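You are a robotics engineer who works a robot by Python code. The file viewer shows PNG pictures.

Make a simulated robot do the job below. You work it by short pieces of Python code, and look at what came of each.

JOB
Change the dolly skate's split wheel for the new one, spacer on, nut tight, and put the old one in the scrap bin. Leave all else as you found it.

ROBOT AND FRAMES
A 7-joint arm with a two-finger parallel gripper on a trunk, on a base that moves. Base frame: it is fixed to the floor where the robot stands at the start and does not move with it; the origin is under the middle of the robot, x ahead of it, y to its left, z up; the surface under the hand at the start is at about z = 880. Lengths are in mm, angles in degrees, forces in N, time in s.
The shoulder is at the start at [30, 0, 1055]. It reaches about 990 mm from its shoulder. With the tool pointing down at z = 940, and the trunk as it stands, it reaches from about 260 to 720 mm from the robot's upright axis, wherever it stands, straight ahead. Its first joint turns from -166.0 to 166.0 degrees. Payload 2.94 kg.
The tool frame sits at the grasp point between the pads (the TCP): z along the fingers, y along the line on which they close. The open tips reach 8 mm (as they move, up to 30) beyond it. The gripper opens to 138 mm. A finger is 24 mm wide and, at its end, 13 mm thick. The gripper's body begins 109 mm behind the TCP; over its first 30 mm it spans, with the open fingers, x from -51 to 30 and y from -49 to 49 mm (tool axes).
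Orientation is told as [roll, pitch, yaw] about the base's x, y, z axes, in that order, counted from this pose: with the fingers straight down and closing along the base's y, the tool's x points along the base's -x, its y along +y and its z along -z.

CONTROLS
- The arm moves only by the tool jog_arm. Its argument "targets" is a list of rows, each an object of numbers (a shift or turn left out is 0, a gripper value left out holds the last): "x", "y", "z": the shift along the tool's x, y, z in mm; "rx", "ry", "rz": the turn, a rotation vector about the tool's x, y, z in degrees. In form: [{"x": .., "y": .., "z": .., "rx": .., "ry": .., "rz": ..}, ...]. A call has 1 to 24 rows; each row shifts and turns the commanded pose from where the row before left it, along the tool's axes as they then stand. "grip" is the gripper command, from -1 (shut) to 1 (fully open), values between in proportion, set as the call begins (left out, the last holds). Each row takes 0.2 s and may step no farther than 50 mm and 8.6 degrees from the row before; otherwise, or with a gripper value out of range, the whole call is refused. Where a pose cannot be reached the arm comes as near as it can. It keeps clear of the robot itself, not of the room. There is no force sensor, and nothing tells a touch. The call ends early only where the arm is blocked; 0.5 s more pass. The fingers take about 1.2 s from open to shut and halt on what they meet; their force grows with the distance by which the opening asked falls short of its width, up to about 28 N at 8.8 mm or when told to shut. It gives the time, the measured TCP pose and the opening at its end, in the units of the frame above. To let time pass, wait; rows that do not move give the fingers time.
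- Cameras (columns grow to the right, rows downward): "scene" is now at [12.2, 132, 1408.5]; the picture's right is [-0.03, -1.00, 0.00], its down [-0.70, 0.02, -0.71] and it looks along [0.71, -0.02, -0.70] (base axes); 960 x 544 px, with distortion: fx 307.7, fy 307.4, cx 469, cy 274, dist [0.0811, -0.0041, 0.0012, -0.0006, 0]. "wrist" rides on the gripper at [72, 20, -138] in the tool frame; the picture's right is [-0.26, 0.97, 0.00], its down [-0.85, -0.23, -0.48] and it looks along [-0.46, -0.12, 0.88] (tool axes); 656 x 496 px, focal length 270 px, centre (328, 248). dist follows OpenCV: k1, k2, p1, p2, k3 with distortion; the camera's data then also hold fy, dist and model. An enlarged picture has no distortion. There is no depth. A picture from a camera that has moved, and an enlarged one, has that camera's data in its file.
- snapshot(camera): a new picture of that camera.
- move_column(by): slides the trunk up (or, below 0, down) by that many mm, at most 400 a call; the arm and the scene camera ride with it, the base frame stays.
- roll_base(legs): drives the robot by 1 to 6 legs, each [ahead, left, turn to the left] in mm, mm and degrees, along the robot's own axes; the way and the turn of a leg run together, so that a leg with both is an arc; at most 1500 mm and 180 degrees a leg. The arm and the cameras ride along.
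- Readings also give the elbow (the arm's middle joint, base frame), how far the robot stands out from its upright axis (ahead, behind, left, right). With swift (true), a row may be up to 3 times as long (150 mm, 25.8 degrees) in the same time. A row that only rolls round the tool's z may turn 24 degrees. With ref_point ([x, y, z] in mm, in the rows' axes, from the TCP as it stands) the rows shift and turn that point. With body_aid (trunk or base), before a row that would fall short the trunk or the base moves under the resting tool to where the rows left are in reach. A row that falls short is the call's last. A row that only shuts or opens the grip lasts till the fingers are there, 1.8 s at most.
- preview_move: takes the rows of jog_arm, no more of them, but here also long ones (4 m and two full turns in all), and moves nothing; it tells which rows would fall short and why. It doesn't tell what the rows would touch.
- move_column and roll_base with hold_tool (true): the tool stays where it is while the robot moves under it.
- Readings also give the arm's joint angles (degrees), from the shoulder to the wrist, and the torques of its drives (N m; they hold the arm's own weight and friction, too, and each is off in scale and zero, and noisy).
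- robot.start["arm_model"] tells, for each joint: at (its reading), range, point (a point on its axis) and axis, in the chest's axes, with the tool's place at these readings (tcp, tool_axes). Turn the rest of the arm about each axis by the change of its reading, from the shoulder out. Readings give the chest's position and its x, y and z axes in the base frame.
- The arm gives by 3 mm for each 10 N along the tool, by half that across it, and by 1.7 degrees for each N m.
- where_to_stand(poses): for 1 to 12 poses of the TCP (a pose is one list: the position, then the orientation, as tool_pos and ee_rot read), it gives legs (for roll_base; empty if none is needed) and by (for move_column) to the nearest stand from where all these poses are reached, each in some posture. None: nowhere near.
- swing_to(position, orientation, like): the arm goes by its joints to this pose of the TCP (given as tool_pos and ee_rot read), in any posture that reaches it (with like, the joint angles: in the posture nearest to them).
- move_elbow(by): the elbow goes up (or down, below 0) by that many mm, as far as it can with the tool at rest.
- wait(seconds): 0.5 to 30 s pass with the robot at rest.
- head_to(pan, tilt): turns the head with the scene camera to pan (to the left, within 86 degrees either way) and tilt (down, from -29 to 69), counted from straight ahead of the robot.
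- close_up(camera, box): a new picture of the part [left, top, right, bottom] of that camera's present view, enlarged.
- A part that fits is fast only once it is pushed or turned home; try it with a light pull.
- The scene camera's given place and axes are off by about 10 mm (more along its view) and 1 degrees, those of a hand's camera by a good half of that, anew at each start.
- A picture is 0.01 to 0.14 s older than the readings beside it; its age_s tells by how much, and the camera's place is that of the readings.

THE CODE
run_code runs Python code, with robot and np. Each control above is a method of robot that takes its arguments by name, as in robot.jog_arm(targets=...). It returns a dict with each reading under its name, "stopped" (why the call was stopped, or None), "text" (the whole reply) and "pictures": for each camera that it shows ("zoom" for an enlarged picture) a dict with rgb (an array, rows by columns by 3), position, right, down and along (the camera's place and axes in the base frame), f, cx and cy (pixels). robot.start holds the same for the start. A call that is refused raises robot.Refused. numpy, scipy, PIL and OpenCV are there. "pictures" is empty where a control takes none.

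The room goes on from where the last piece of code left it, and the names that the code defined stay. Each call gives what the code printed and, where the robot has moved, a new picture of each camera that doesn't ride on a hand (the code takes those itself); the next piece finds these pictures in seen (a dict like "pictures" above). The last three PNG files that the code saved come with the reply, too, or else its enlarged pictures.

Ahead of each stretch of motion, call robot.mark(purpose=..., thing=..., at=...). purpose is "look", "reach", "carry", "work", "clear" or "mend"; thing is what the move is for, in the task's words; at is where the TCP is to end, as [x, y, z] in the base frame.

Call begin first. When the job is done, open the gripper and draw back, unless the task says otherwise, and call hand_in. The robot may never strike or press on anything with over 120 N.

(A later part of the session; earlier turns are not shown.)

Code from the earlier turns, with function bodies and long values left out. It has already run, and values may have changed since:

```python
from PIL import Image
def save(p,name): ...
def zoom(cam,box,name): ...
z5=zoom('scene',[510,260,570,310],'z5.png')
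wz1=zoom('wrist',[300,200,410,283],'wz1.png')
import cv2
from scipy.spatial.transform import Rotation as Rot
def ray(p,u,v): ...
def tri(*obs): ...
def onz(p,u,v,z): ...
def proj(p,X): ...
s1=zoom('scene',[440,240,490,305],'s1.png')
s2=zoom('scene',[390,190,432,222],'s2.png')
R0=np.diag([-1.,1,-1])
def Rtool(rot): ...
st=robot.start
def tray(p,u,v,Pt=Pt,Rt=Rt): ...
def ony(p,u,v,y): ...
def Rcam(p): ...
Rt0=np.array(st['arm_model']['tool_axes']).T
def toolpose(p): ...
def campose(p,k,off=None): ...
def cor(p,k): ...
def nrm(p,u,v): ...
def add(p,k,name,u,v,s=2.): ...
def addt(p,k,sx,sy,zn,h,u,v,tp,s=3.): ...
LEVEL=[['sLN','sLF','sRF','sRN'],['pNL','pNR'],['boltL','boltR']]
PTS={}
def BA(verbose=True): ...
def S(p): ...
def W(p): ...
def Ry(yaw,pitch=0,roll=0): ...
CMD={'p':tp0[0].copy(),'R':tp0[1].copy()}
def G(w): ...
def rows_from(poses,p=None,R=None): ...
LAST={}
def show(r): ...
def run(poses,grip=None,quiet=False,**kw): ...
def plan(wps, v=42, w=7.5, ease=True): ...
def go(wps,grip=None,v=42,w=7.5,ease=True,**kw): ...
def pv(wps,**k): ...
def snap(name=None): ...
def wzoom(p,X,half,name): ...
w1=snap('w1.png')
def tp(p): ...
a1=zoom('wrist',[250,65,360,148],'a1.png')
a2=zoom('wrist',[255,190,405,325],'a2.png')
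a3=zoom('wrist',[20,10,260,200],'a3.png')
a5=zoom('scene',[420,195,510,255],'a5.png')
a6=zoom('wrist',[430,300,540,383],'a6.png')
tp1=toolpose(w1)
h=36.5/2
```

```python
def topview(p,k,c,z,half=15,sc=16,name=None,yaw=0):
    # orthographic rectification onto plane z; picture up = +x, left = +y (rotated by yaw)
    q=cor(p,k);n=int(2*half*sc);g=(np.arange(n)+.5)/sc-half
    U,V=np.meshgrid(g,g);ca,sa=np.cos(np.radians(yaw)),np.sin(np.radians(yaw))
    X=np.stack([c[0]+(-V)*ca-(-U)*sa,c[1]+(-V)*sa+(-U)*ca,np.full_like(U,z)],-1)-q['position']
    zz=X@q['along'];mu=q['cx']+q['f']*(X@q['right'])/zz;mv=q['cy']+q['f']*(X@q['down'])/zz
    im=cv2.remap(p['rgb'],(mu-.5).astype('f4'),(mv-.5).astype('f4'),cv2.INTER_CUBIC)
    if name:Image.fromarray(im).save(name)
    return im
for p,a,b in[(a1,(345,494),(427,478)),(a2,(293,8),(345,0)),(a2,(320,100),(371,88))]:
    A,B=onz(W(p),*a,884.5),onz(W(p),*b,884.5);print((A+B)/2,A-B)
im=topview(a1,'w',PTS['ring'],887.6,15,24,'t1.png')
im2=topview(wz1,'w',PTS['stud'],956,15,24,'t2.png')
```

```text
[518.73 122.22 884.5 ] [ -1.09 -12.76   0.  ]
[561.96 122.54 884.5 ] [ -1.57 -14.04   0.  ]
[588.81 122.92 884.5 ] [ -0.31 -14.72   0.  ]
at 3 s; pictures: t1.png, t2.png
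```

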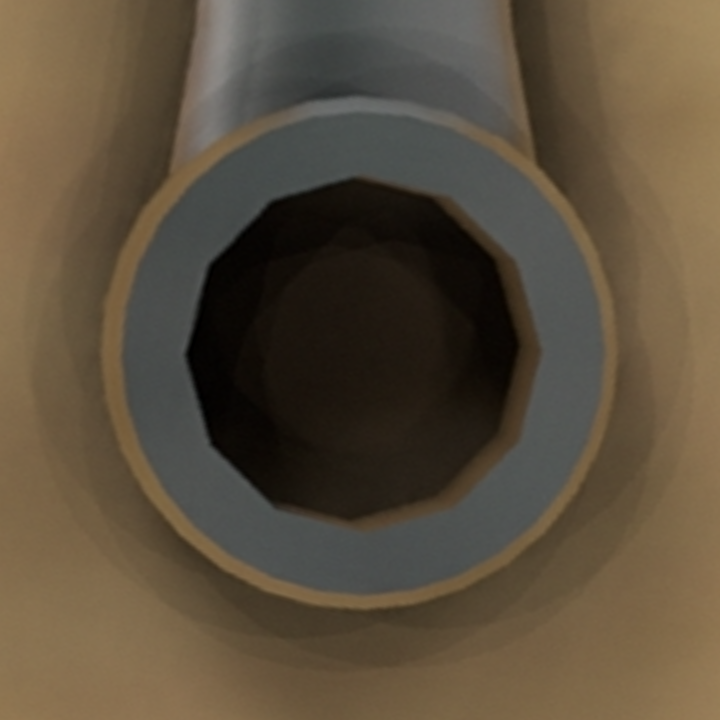

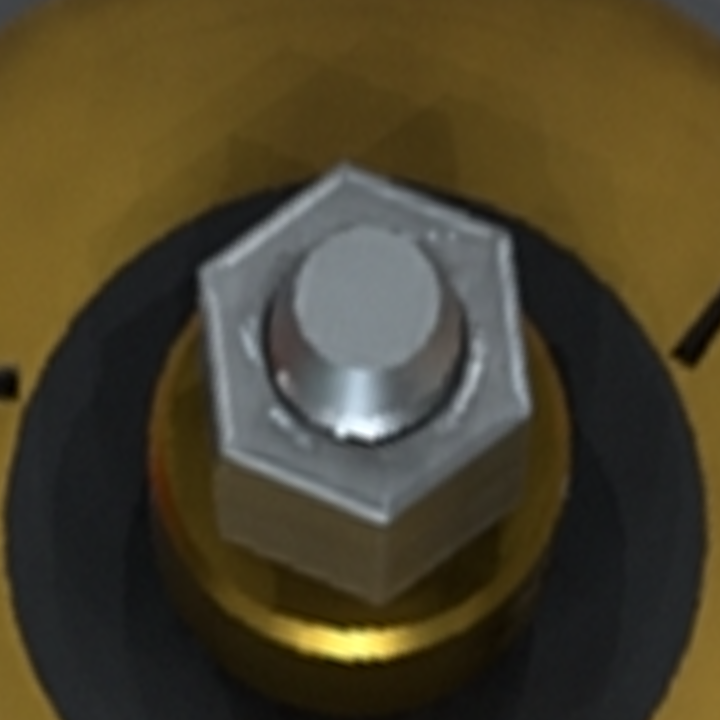

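```python
robot.mark(purpose='reach',thing='spanner',at=[565,122.6,911.5])
go([([565.3,124.8,911.5],[0.1,-0.2,.45])],v=30)
w2=snap('w2.png');print(tp(w2))
b1=zoom('wrist',[255,190,405,325],'b1.png')
b2=zoom('scene',[430,240,500,305],'b2.png')
```

```text
t 4.4 pos [565.7, 124.1, 910.7] rot [0.0, -0.1, 0.4] w 36.5 stop None 
  q [-8.4, 34.4, 6.7, 86.7, -4.5, 59.0, 15.9] tau [-0.41, -19.36, 1.61, -7.72, -0.11, 0.0, -0.05] cmd [565.3 124.8 911.5]
(array([565.37, 123.59, 912.12]), array([-0.06, -0.16,  0.26]))
at 4 s; pictures: scene, w2.png, b1.png, b2.png
```

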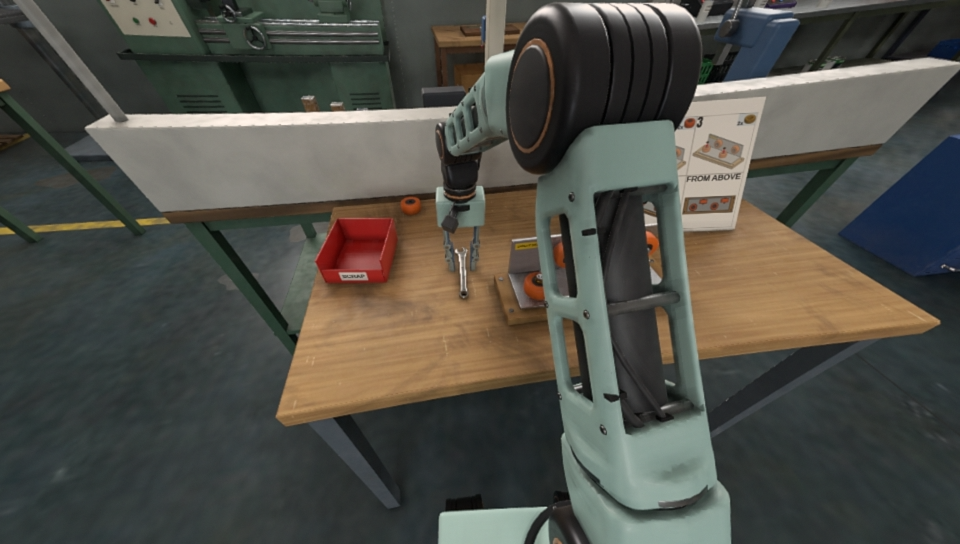

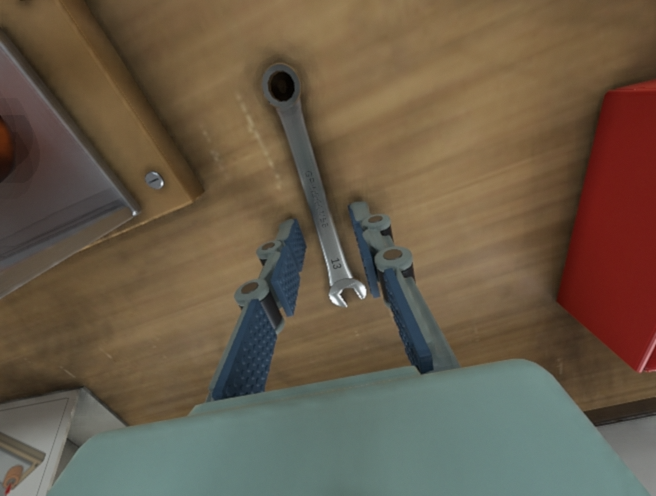

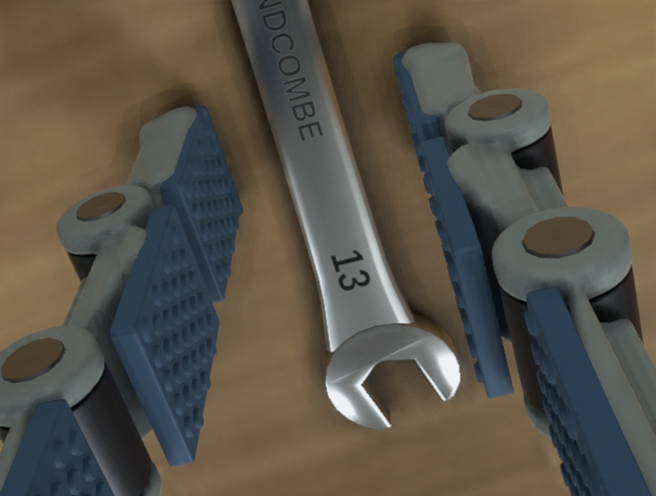

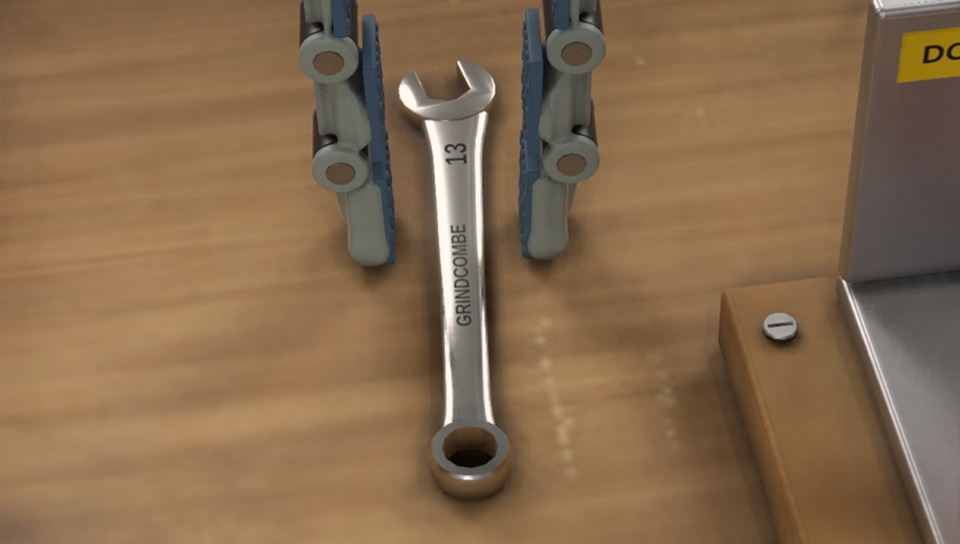

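```python
b3=zoom('wrist',[228,45,338,128],'b3.png')
b4=zoom('wrist',[100,140,210,223],'b4.png')
```

```text
at 4 s; pictures: b3.png, b4.png
```

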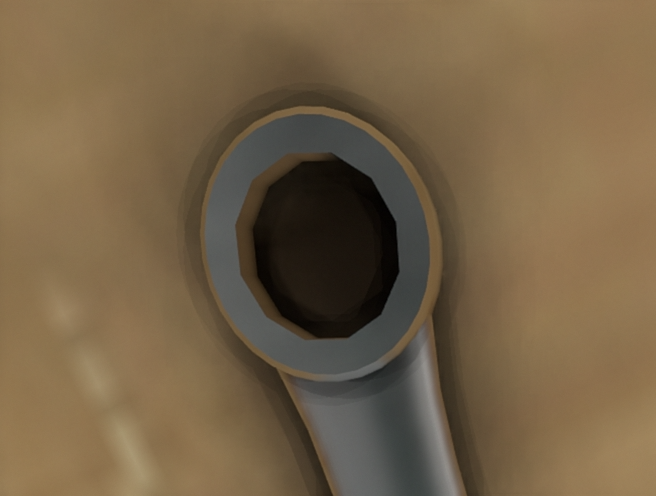

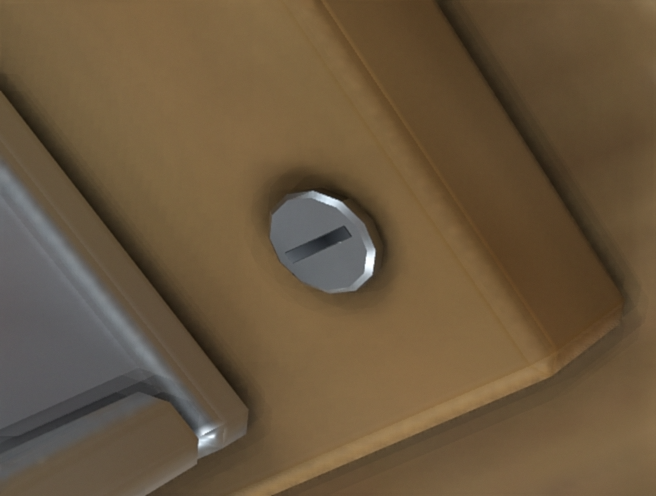

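```python
add(b3,'w','ring',317,244);add(b4,'w','sLF',318,244);add(b1,'w','jawA',389,427)
add(b4,'w','bFLbot',621,318,4);add(a3,'w','bFLbot',599,415,3)
add(b4,'w','bFLtop',551,366,5);add(b2,'s','bFLtop',725,290,4)
tp2=toolpose(w2)
addt(b2,'s',1,1,'tip36',h,395,263,tp2);addt(b2,'s',1,-1,'tip36',h,522,256,tp2)
BA()
im=topview(b3,'w',PTS['ring'],PTS['ring'][2],15,24,'t1.png')
```

```text
off {'w': array([-0.54,  0.58, -7.26, -0.26,  0.3 ,  0.56]), 's': array([ 3.33, -6.36, 18.51, -0.48,  0.26,  0.91])} hw 11.376322410719911 {'b1': np.float64(-25.054806190109282), 't2': np.float64(-31.746442899725377), 'tip': np.float64(8.134006875112274), 'tip36': np.float64(29.33550544011583)} rms 0.5530496285028776
sd [0.37 0.67 1.06 0.13 0.1  0.08 2.27 2.3  1.07 0.18 0.18 0.12]
bFLbot [521.87  49.55 877.76] [1.41 3.81 7.59]
bFLtop [520.84  51.49 899.01] [0.69 1.   2.05]
boltL [481.77 -97.72 970.06] [1.2  0.64 1.81]
boltR [ 500.1  -256.42  970.1 ] [1.54 1.1  1.83]
jawA [640.22 120.56 882.83] [2.   0.47 2.71]
new [828.26 267.35 907.08] [6.29 2.14 4.55]
pFL [516.97  20.48 906.16] [1.12 0.93 1.58]
pNL [415.83   8.53 906.23] [0.71 0.79 1.55]
pNR [ 452.73 -304.69  906.22] [1.89 1.53 1.59]
ring [477.5  122.57 888.16] [0.32 0.27 1.53]
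sLF [503.26  38.37 902.65] [0.34 0.43 1.3 ]
sLN [414.33  28.24 902.49] [0.6  0.64 1.33]
sRF [ 543.2  -312.98  902.58] [1.29 0.94 1.35]
sRN [ 454.5  -323.51  902.58] [1.09 0.94 1.35]
stud [ 472.43 -188.86  959.73] [0.81 0.45 1.4 ]
studL [453.72 -29.64 959.77] [0.71 0.83 1.4 ]
wallR [ 548.22 -292.54 1004.45] [4.93 3.23 4.55]
rest ('w', -1, 1, 'tip', 69) [ 1.29 -2.17]
at 4 s; pictures: t1.png
```

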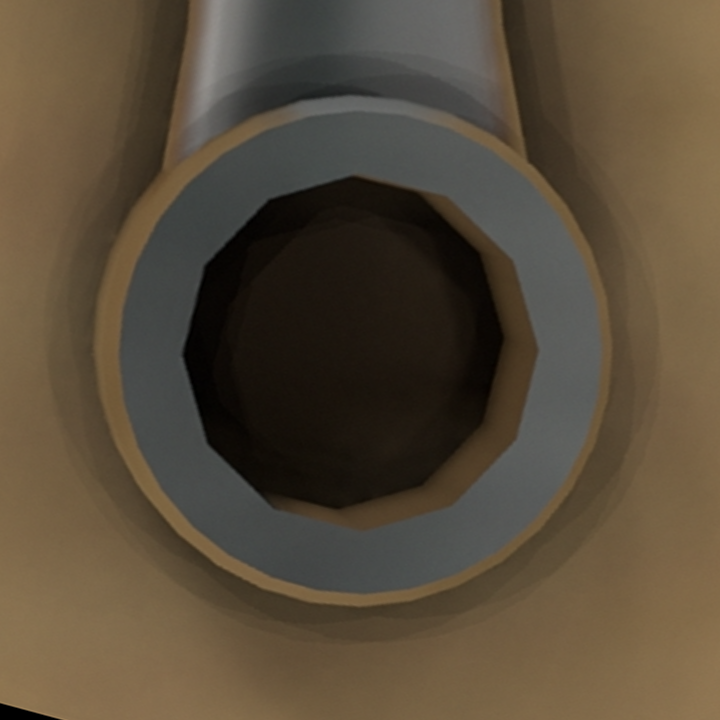

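```python
robot.mark(purpose='reach',thing='spanner',at=[565.3,122.6,910.3])
go([([565.3,123.8,909.8],[0.1,-0.2,.45])],ease=False,quiet=True)
def grip(g,quiet=False):
    r=robot.jog_arm(targets=[{}],grip=g)
    LAST['r']=r
    if not quiet:show(r)
    return r
grip(-1)
w3=snap('w3.png');print(tp(w3))
c1=zoom('wrist',[228,45,338,128],'c1.png')
c2=zoom('scene',[430,240,500,305],'c2.png')
```

```text
t 5.6 pos [564.8, 122.7, 910.6] rot [0.1, -0.2, 0.4] w 14.5 stop None 
  q [-8.3, 34.4, 6.7, 86.8, -4.5, 58.9, 15.8] tau [-0.19, -18.98, 1.48, -7.86, -0.12, 0.05, -0.07] cmd [565.3 123.8 909.8]
(array([564.78, 122.56, 910.76]), array([-0.09, -0.42,  0.22]))
at 6 s; pictures: scene, w3.png, c1.png, c2.png
```

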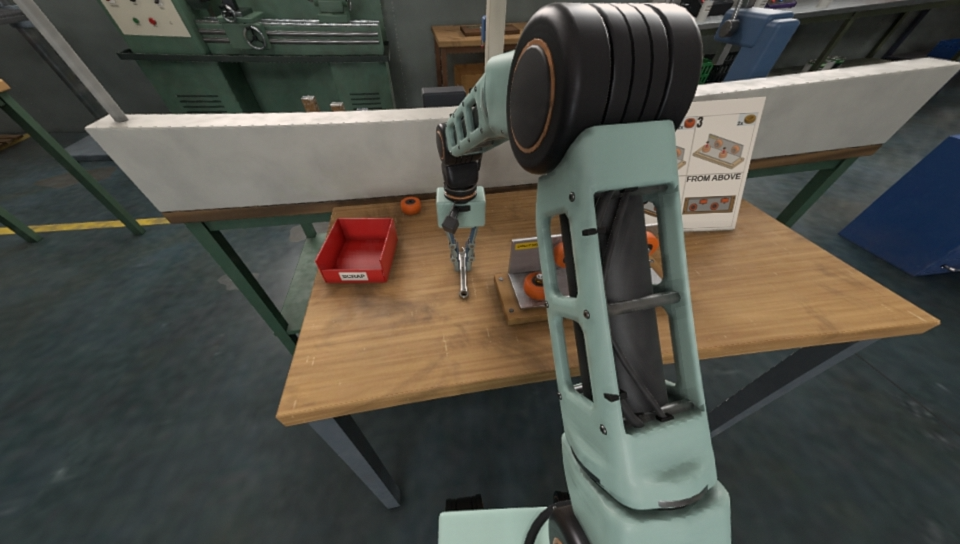

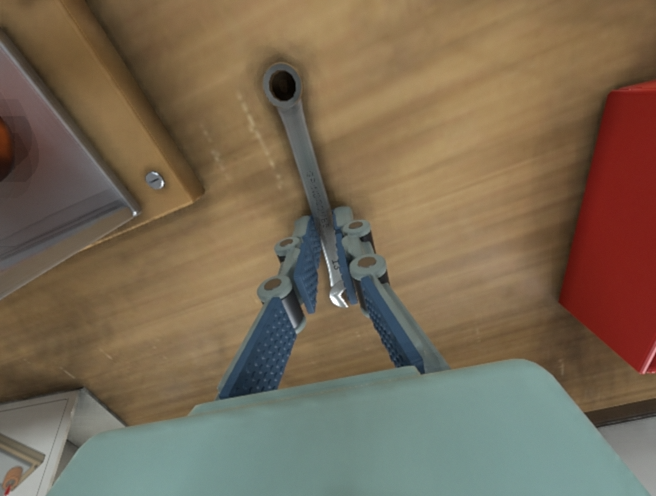

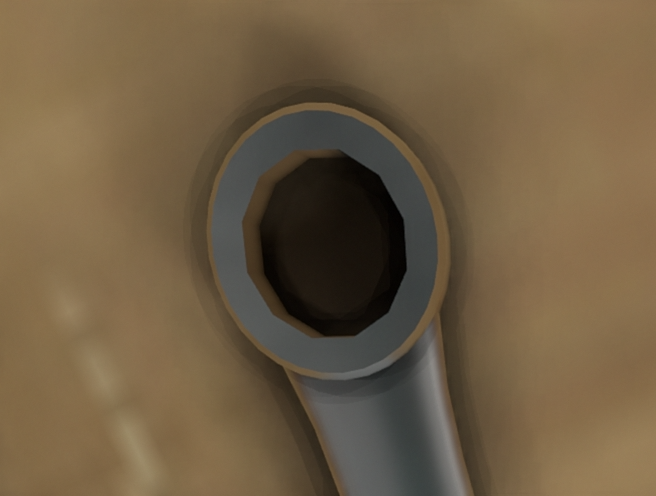

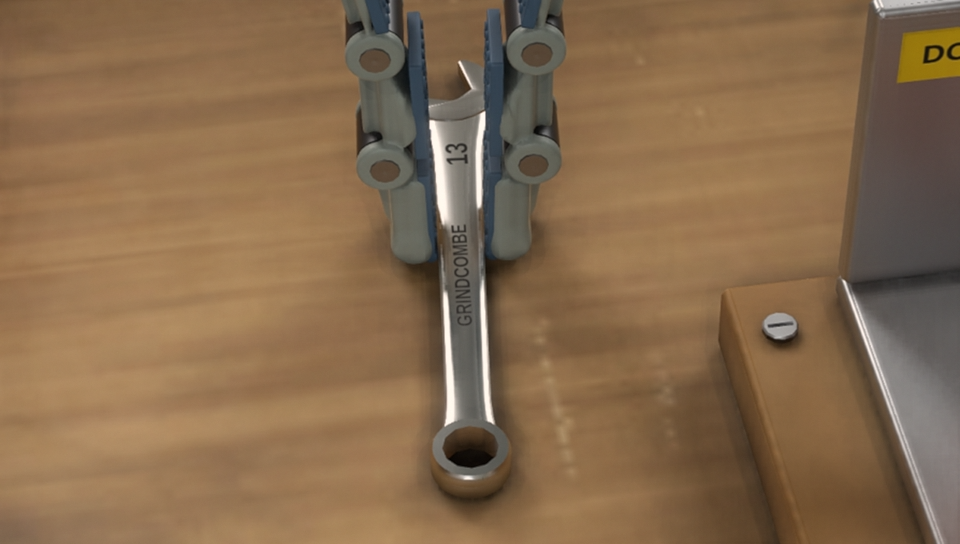

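```python
SP_HOME=(CMD['p'].copy(),CMD['e'].copy(),tp(w3))
def ringtool(p,u,v,z):
    t,R=toolpose(p);o,d=ray(W(p),u,v);o=R.T@(o-t);d=R.T@d;return o+d*(z-o[2])/d[2]
t,R=toolpose(w3);print('ring in tool',R.T@(onz(W(c1),325,242,888.2)-t))
NUT=PTS['stud'].copy()
def tcp_for(c,yaw,z,r=(87.3,0)):
    v=Ry(yaw)@np.array([r[0],r[1],0]);return np.array([c[0]-v[0],c[1]-v[1],z])
end=tcp_for(NUT,-173.6,1004)+[0,1.2,-.5]
wps=[([560,122,960],[0,0,-2]),([465,30,1045],[0,0,-75]),([390,-160,1040],[0,0,-160]),(end,[0,0,-173.6])]
pv(wps,w=8.3)
robot.mark(purpose='carry',thing='spanner',at=list(map(float,end)))
go(wps,w=8.3)
w4=snap('w4.png');print(tp(w4))
d1=zoom('wrist',[228,45,338,128],'d1.png')
```

```text
ring in tool [87.8   0.4  21.92]
24 every row is in reach
t 10.9 pos [386.4, -198.3, 1002.6] rot [0.2, -0.3, -173.5] w 14.5 stop None 
  q [4.9, 8.6, -26.4, 109.7, 4.0, 62.6, 140.7] tau [0.11, -11.15, -0.1, -8.6, -0.05, 0.15, -0.13] cmd [ 385.67 -197.39 1003.5 ]
(array([ 387.46, -198.09, 1004.51]), array([   0.19,   -0.14, -173.72]))
at 11 s; pictures: scene, w4.png, d1.png
```

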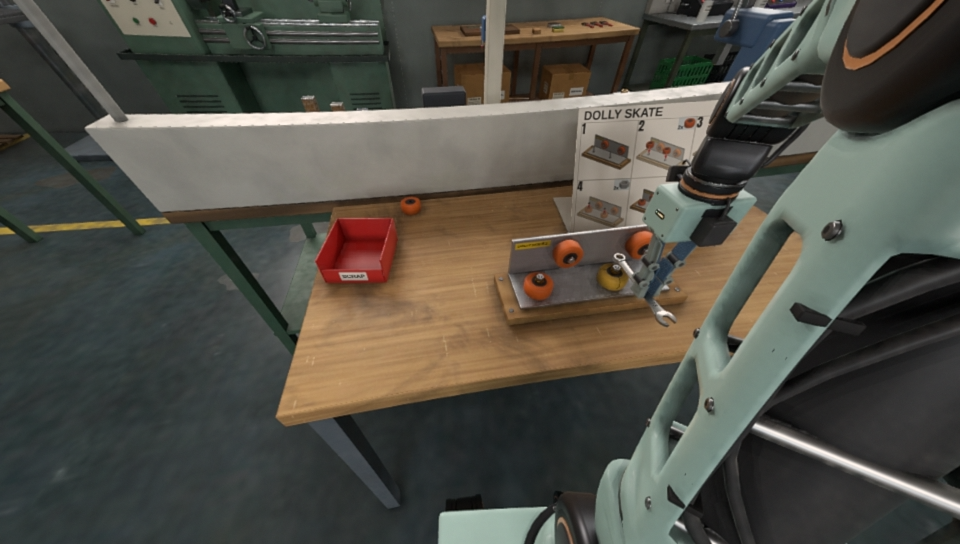

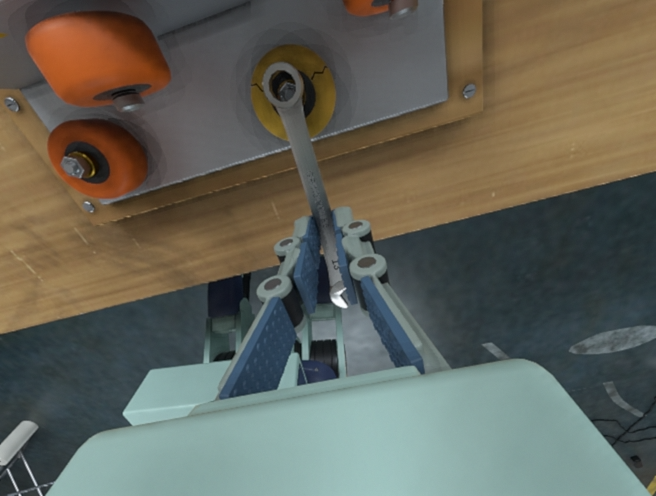

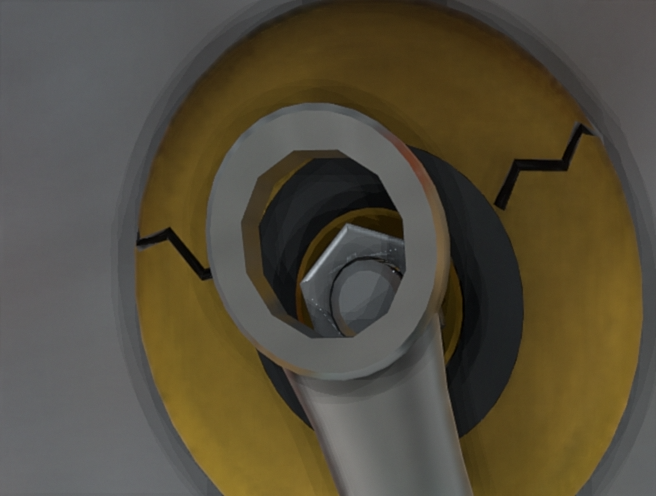

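```python
d2=zoom('wrist',[30,135,140,218],'d2.png')
d3=zoom('wrist',[400,50,510,133],'d3.png')
d4=zoom('scene',[595,240,685,330],'d4.png')
```

```text
at 11 s; pictures: d2.png, d3.png, d4.png
```

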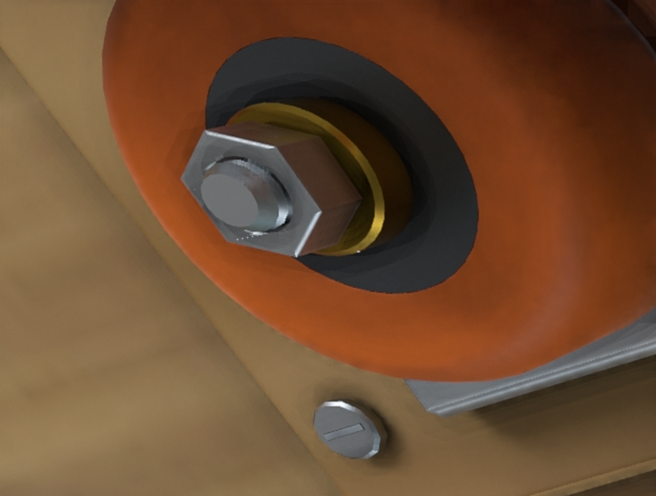

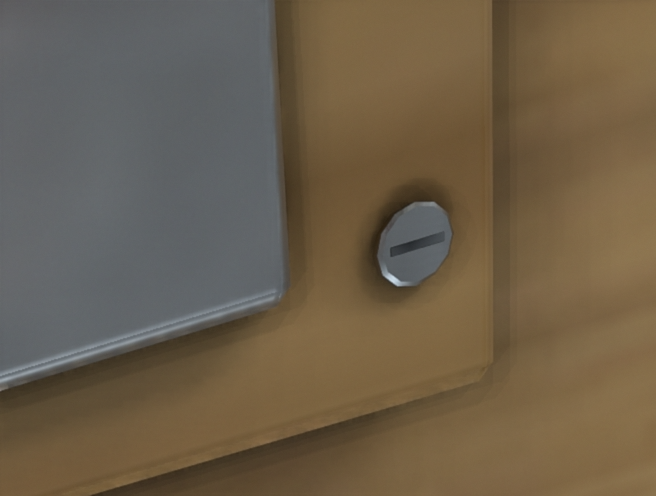

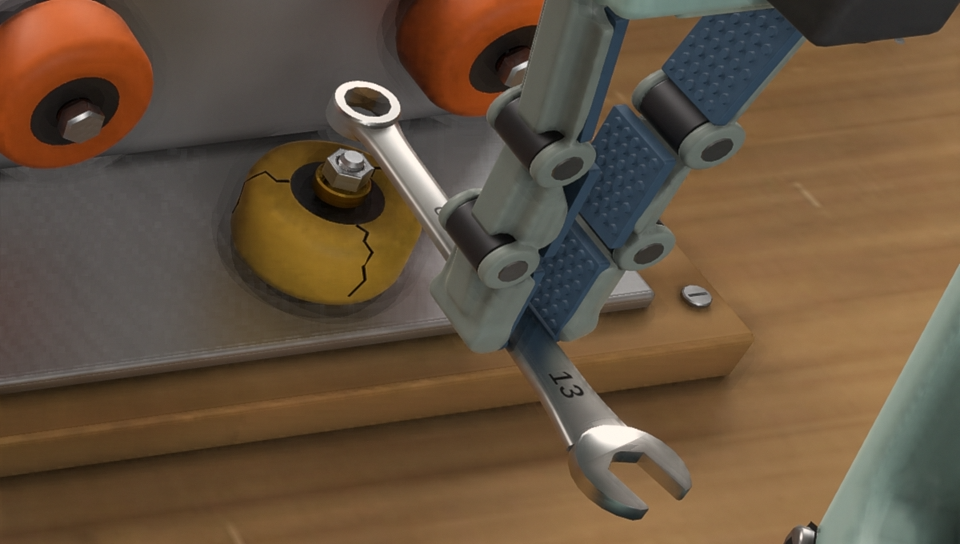

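```python
add(d2,'w','studL',229,200);add(d2,'w','sLN',345,431);add(d3,'w','sRN',417,243);add(d1,'w','stud',366,298,3);add(d4,'s','sRN',697,295);add(d4,'s','stud',351,157)
BA()
t,R=toolpose(w4)
rt=ringtool(d1,325,243,22.2);print('ring in tool',rt,'world',t+R@rt, 'scene says',onz(S(d4),367,103,(t+R@rt)[2]))
im=topview(d1,'w',PTS['stud'],PTS['stud'][2]-3.3,15,24,'t1.png')
im=topview(d1,'w',t+R@rt,(t+R@rt)[2],15,24,'t2.png')
```

```text
off {'w': array([-0.22,  0.95, -7.69, -0.07,  0.15,  0.56]), 's': array([ 2.06, -7.58, 18.19, -0.62,  0.38,  0.94])} hw 11.431502389536092 {'b1': np.float64(-25.16242671161446), 't2': np.float64(-31.91724835426382), 'tip': np.float64(8.10122806581201), 'tip36': np.float64(30.00406053772963)} rms 0.6166420549421949
sd [0.31 0.61 1.01 0.08 0.06 0.05 1.95 2.11 1.08 0.16 0.16 0.1 ]
bFLbot [521.33  49.27 877.78] [1.45 4.13 8.18]
bFLtop [520.47  51.05 898.68] [0.65 0.96 1.98]
boltL [481.02 -98.   969.96] [1.2  0.64 1.83]
boltR [ 499.22 -256.77  970.01] [1.49 1.1  1.85]
jawA [639.77 120.33 882.56] [2.09 0.48 2.84]
new [825.84 266.21 907.4 ] [5.87 2.   4.24]
pFL [516.1   20.28 906.42] [1.08 0.89 1.52]
pNL [414.8    8.19 906.5 ] [0.57 0.7  1.47]
pNR [ 451.45 -304.97  906.49] [1.74 1.46 1.52]
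ring [476.86 122.45 887.43] [0.2  0.21 1.36]
sLF [502.74  37.96 902.57] [0.25 0.28 1.18]
sLN [413.18  27.96 902.55] [0.26 0.36 1.18]
sRF [ 541.9  -313.41  902.59] [0.9  0.77 1.22]
sRN [ 453.33 -324.84  902.62] [0.3  0.44 1.21]
stud [ 471.35 -189.01  959.87] [0.28 0.25 1.18]
studL [452.71 -30.13 959.83] [0.21 0.29 1.16]
wallR [ 546.92 -292.64 1004.7 ] [4.84 3.2  4.5 ]
rest ('w', -1, -1, 'b1', 69) [1.59 1.42]
rest ('w', -1, 1, 'tip', 69) [ 1.3  -1.66]
rest ('s', 1, -1, 'b1', 69) [-2.1   0.36]
ring in tool [88.26  0.34 22.2 ] world [ 475.18 -188.85  982.1 ] scene says [ 474.52 -187.45  982.1 ]
at 11 s; pictures: t1.png, t2.png
```

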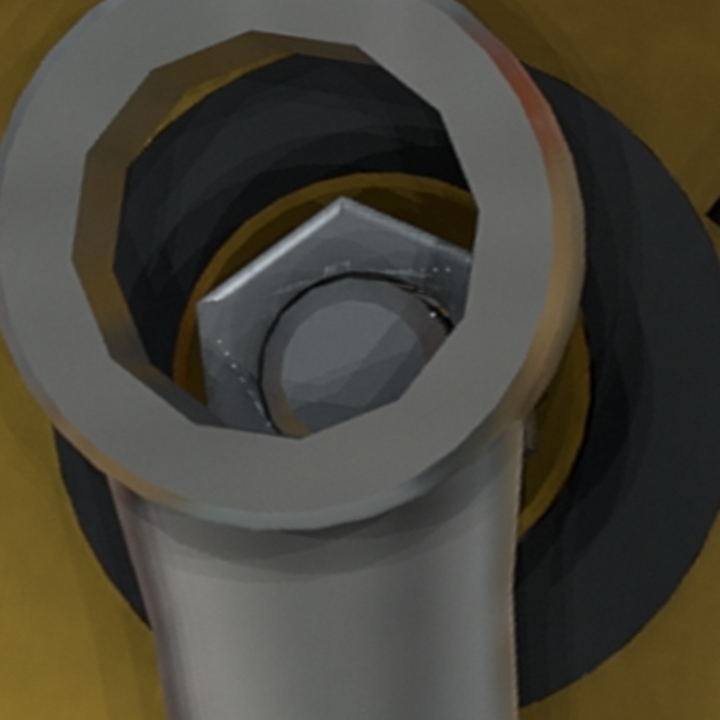

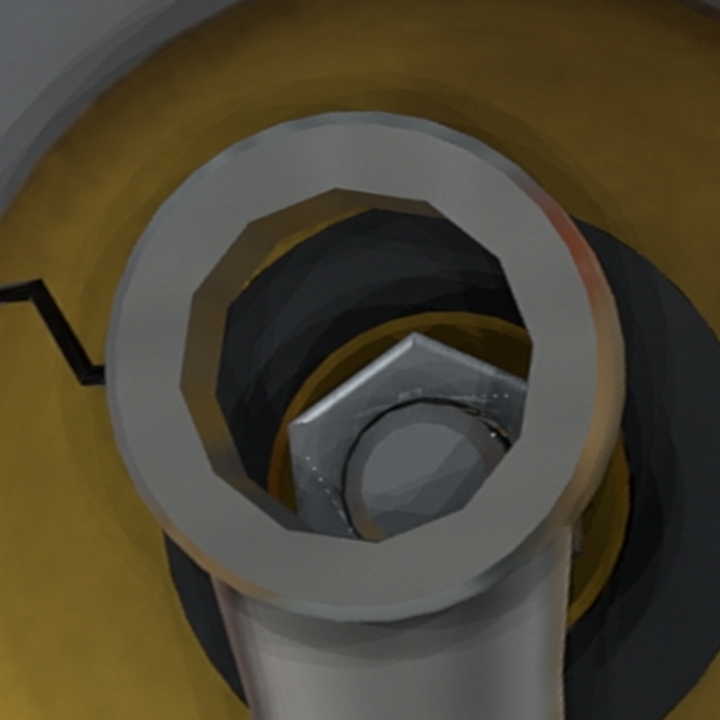

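```python
RT=np.array([88.05,0.25,22.2])
def delta_move(p,dpos,dyaw=0,ref=np.zeros(3),drp=(0,0)):
    # shift the tool point ref by dpos (base), turning by dyaw about it -> waypoint in command space
    e=CMD['e']+[drp[0],drp[1],dyaw]
    return (CMD['p']+CMD['R']@ref+np.array(dpos)-Rtool(e)@ref,e)
wp=delta_move(w4,[-4.1,-0.25,-14.3],-0.9,RT)
robot.mark(purpose='carry',thing='spanner',at=list(map(float,wp[0])))
go([wp],v=8)
w5=snap();print(tp(w5))
e1=zoom('wrist',[228,45,338,128],'e1.png')
t,R=toolpose(w5);print(t+R@RT)
im=topview(e1,'w',PTS['stud'],PTS['stud'][2]-3.3,15,24,'t1.png')
e2=zoom('scene',[590,245,650,295],'e2.png')
```

```text
t 11.9 pos [382.5, -198.5, 988.2] rot [0.1, -0.3, -174.5] w 14.5 stop None 
  q [5.0, 8.8, -26.5, 112.2, 4.3, 60.1, 141.1] tau [0.25, -11.41, 0.02, -8.12, -0.07, 0.05, -0.11] cmd [ 381.43 -196.27  989.2 ]
(array([ 382.12, -197.57,  988.03]), array([   0.17,   -0.23, -174.55]))
[ 469.71 -189.54  965.48]
at 12 s; pictures: scene, e1.png, t1.png, e2.png
```

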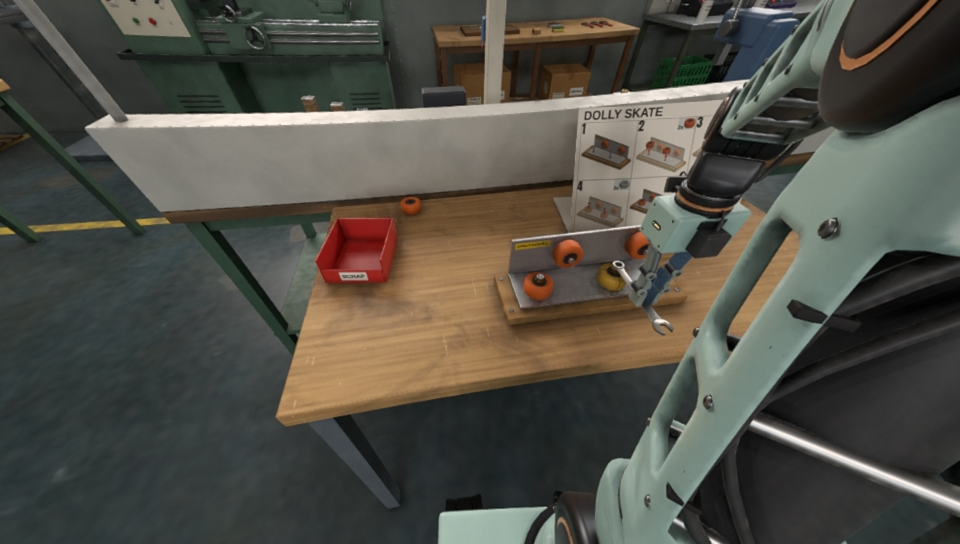

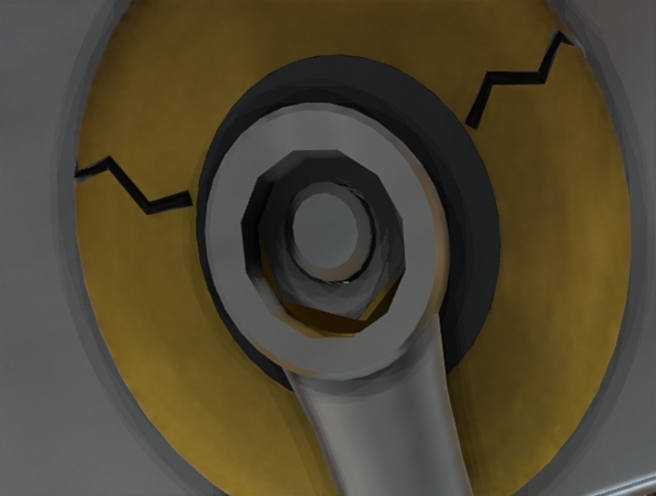

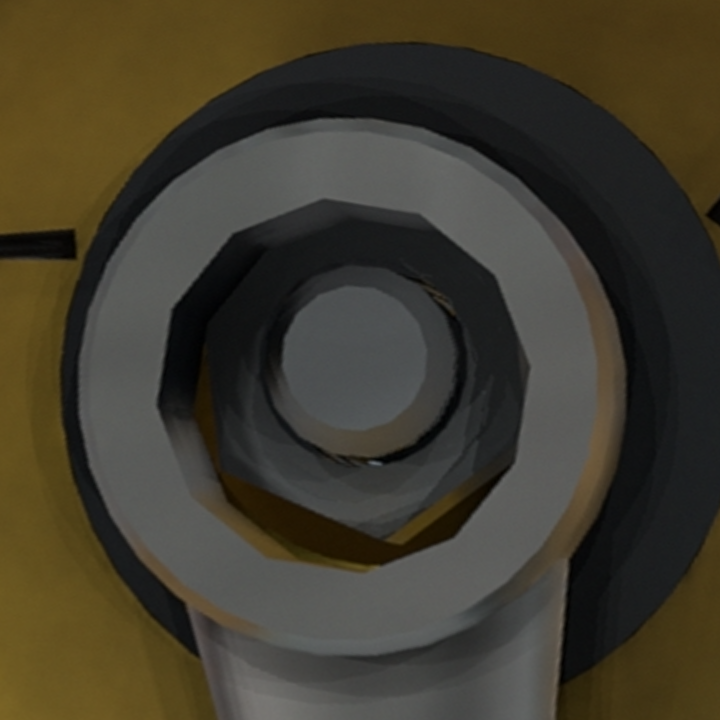

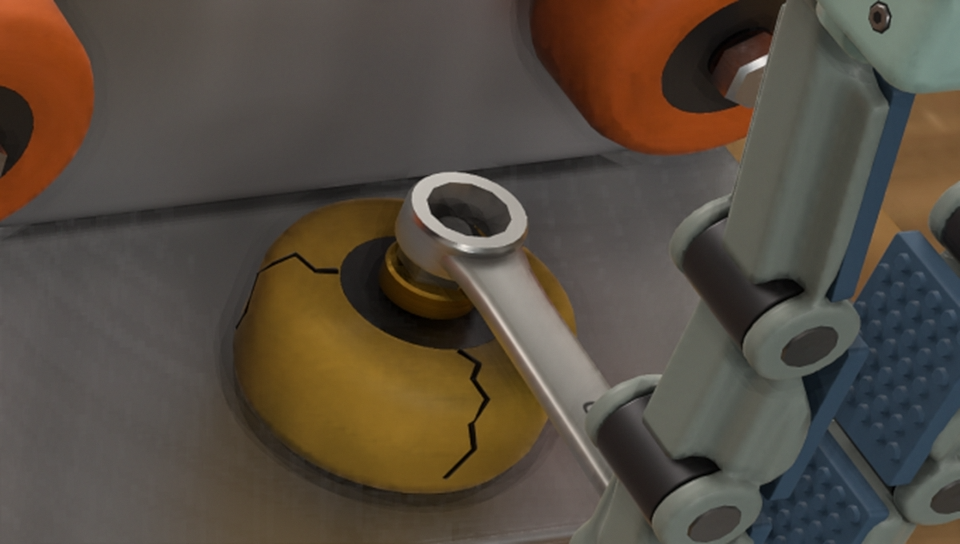

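```python
wp=delta_move(w5,[1.4,0.35,0.2],0,RT)
robot.mark(purpose='work',thing='spanner on the nut',at=list(map(float,wp[0])))
go([wp],ease=False)
def ringlook(zplane=None):
    p=snap();t,R=toolpose(p);print(tp(p),'ring',t+R@RT)
    z=zoom('wrist',[228,45,338,128],'e1.png')
    topview(z,'w',PTS['stud'],zplane or PTS['stud'][2]-3.3,15,24,'t1.png');return p,z
w6,e3=ringlook()
```

```text
t 12.4 pos [383.9, -197.1, 989.2] rot [0.2, -0.3, -174.5] w 14.5 stop None 
  q [4.9, 9.0, -26.5, 111.9, 4.3, 60.2, 141.3] tau [0.24, -11.68, 0.0, -7.96, -0.06, -0.01, -0.13] cmd [ 382.83 -195.92  989.4 ]
(array([ 383.48, -197.03,  989.01]), array([   0.07,   -0.27, -174.42])) ring [ 471.04 -188.76  966.4 ]
at 12 s; pictures: scene, e1.png, t1.png
```

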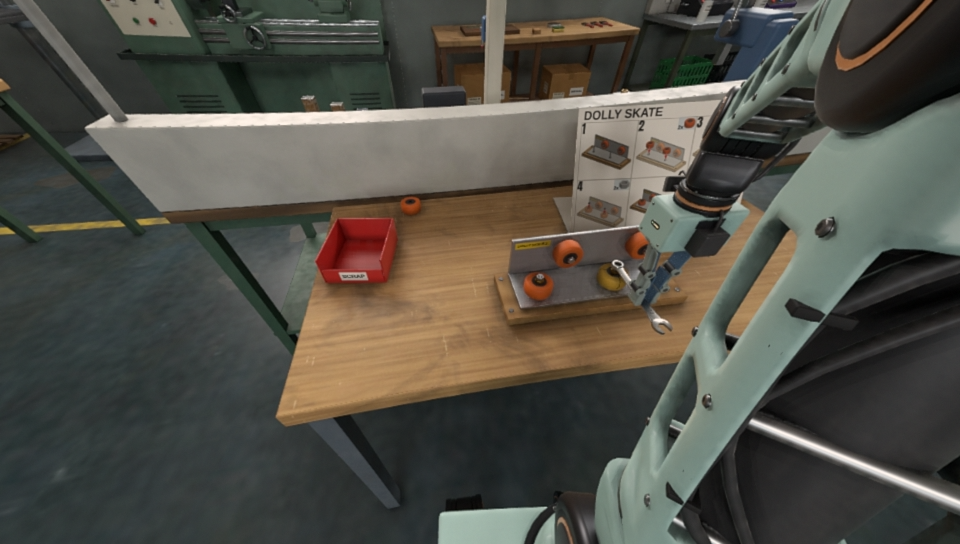

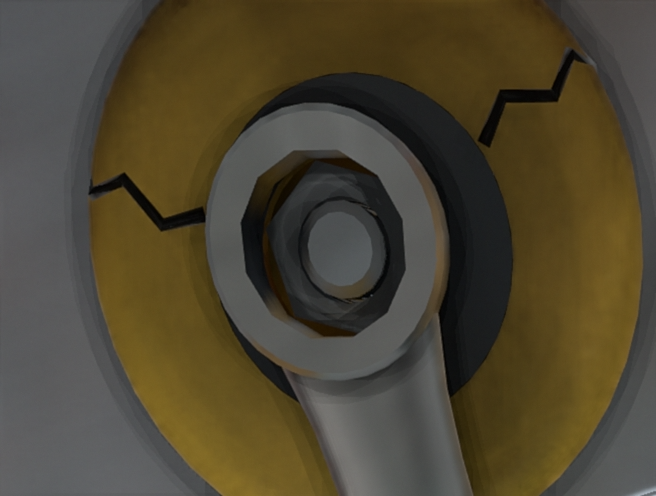

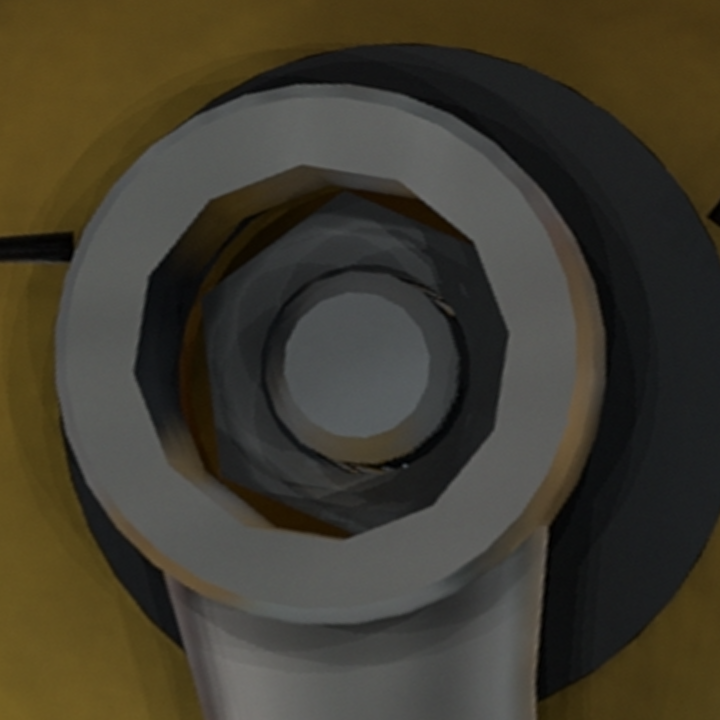

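```python
wp=delta_move(w6,[0,-0.4,-7.0],0,RT)
robot.mark(purpose='work',thing='spanner on the nut',at=list(map(float,wp[0])))
go([wp],v=3)
w7,e4=ringlook()
e5=zoom('scene',[590,245,650,295],'e2.png')
```

```text
t 13.5 pos [383.4, -198.4, 982.1] rot [0.2, -0.3, -174.5] w 14.5 stop None 
  q [5.0, 9.5, -26.4, 112.6, 4.6, 59.1, 141.0] tau [0.03, -10.85, 0.07, -8.0, -0.02, 0.0, -0.14] cmd [ 382.83 -196.32  982.4 ]
(array([ 383.5 , -196.97,  982.5 ]), array([   0.15,   -0.28, -174.54])) ring [ 471.07 -188.91  959.87]
at 13 s; pictures: scene, e1.png, t1.png, e2.png
```

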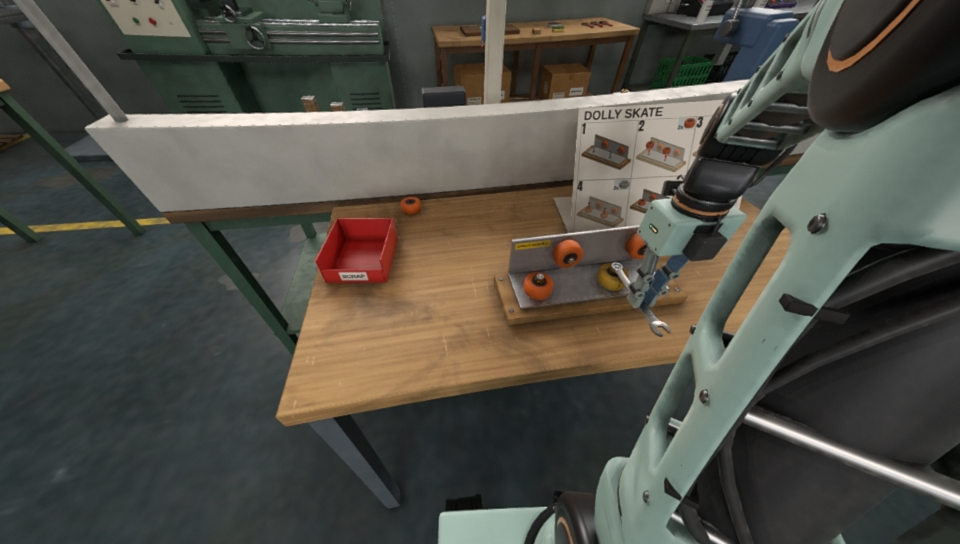

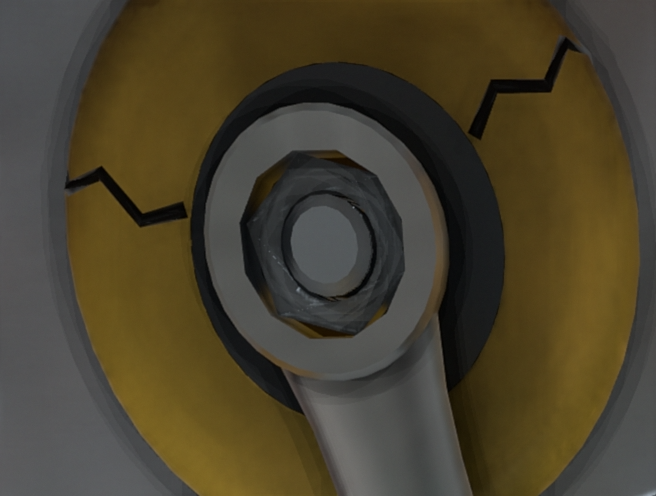

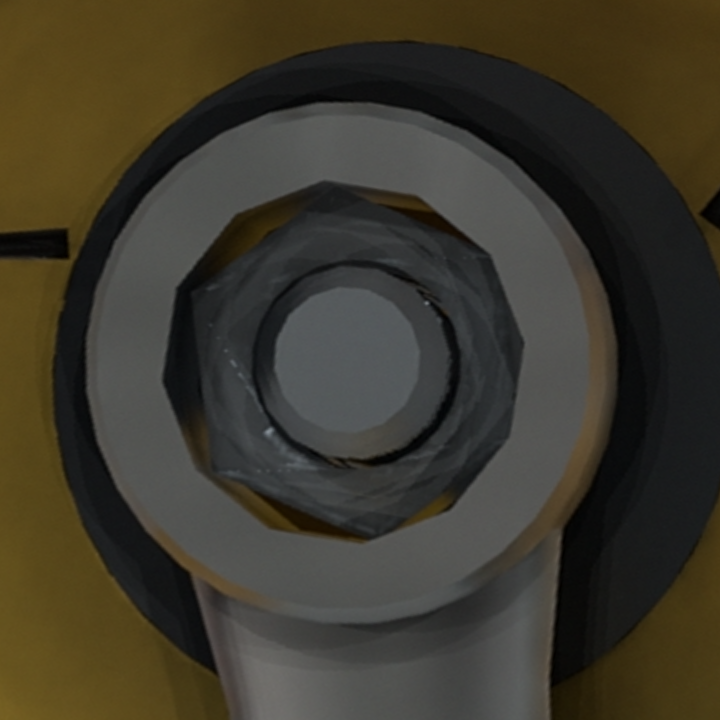

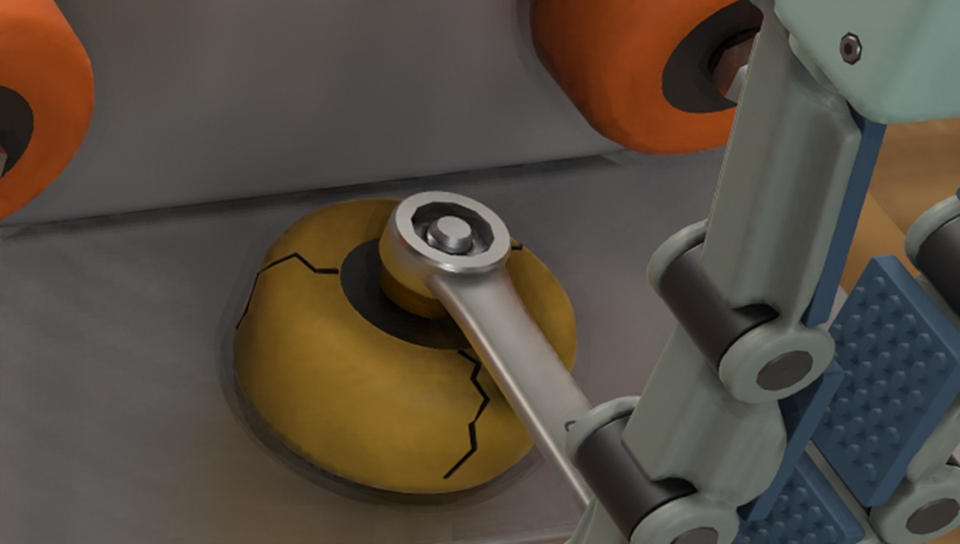

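```python
AM=st['arm_model']
def fk(q,chest=np.array([0.6,0.5,1055.6])):
    R=np.eye(3);t=np.zeros(3);ax=[];pt=[]
    for i in range(7):
        a=R@np.array(AM['axis'][i]);a/=np.linalg.norm(a);p=R@np.array(AM['point'][i])+t;ax.append(a);pt.append(p)
        Q=Rot.from_rotvec(a*np.radians(q[i]-AM['at'][i])).as_matrix();R=Q@R;t=Q@(t-p)+p
    return R@np.array(AM['tcp'])+t+chest,R@Rt0,np.array(ax),np.array(pt)+chest
def wrench(r,tau0,X):
    p,R,ax,pt=fk(r['joint angles'],np.array(r['chest position']))
    J=np.c_[np.cross(ax,(X-pt)/1000),ax];d=np.array(r['joint torques'])-tau0
    wg=np.array([3,1.5,3,3,15,15,20.])
    return np.linalg.lstsq(J*wg[:,None],d*wg,rcond=None)[0]
def arc(deg,step=2.,dz=0,ref=None,**kw):
    ref=RT if ref is None else ref
    n=int(np.ceil(abs(deg)/step));c=CMD['p']+CMD['R']@ref;e0=CMD['e'].copy();poses=[]
    for i in range(1,n+1):
        e=e0+[0,0,deg*i/n];R=Rtool(e);poses.append((c+[0,0,dz*i/n]-R@ref,R))
    r=run(poses,**kw);CMD['e']=e;return r
tau0=np.array(LAST['r']['joint torques'])
def ringstate():
    p,z=ringlook();t,R=toolpose(p)
    print('yaw cmd',CMD['e'][2],'lag',(CMD['e'][2]-tp(p)[1][2]+180)%360-180,'cmd ring',CMD['p']+CMD['R']@RT,'wrench at nut',wrench(LAST['r'],tau0,np.r_[PTS['stud'][:2],955]))
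    return p,z
robot.mark(purpose='work',thing='nut (loosen with the spanner)',at=list(map(float,tcp_for(PTS['stud'],-164.5,982,RT))))
arc(10,2.)
w8,e6=ringstate()
```

```text
t 14.9 pos [384.7, -207.6, 982.9] rot [-0.7, -0.1, -165.8] w 15.1 stop None 
  q [7.6, 11.1, -25.9, 110.5, 6.1, 60.4, 129.6] tau [1.27, -11.82, -1.51, -10.36, -1.61, -2.29, -0.83] cmd [ 385.58 -211.42  982.4 ]
(array([ 384.36, -207.32,  983.46]), array([  -0.92,   -0.26, -165.93])) ring [ 469.64 -185.83  960.87]
yaw cmd -164.5 lag 1.4250576777727986 cmd ring [ 470.5  -188.13  960.2 ] wrench at nut [-0.21 -5.47 -0.62 -0.85 -1.13  1.15]
at 15 s; pictures: scene, e1.png, t1.png
```

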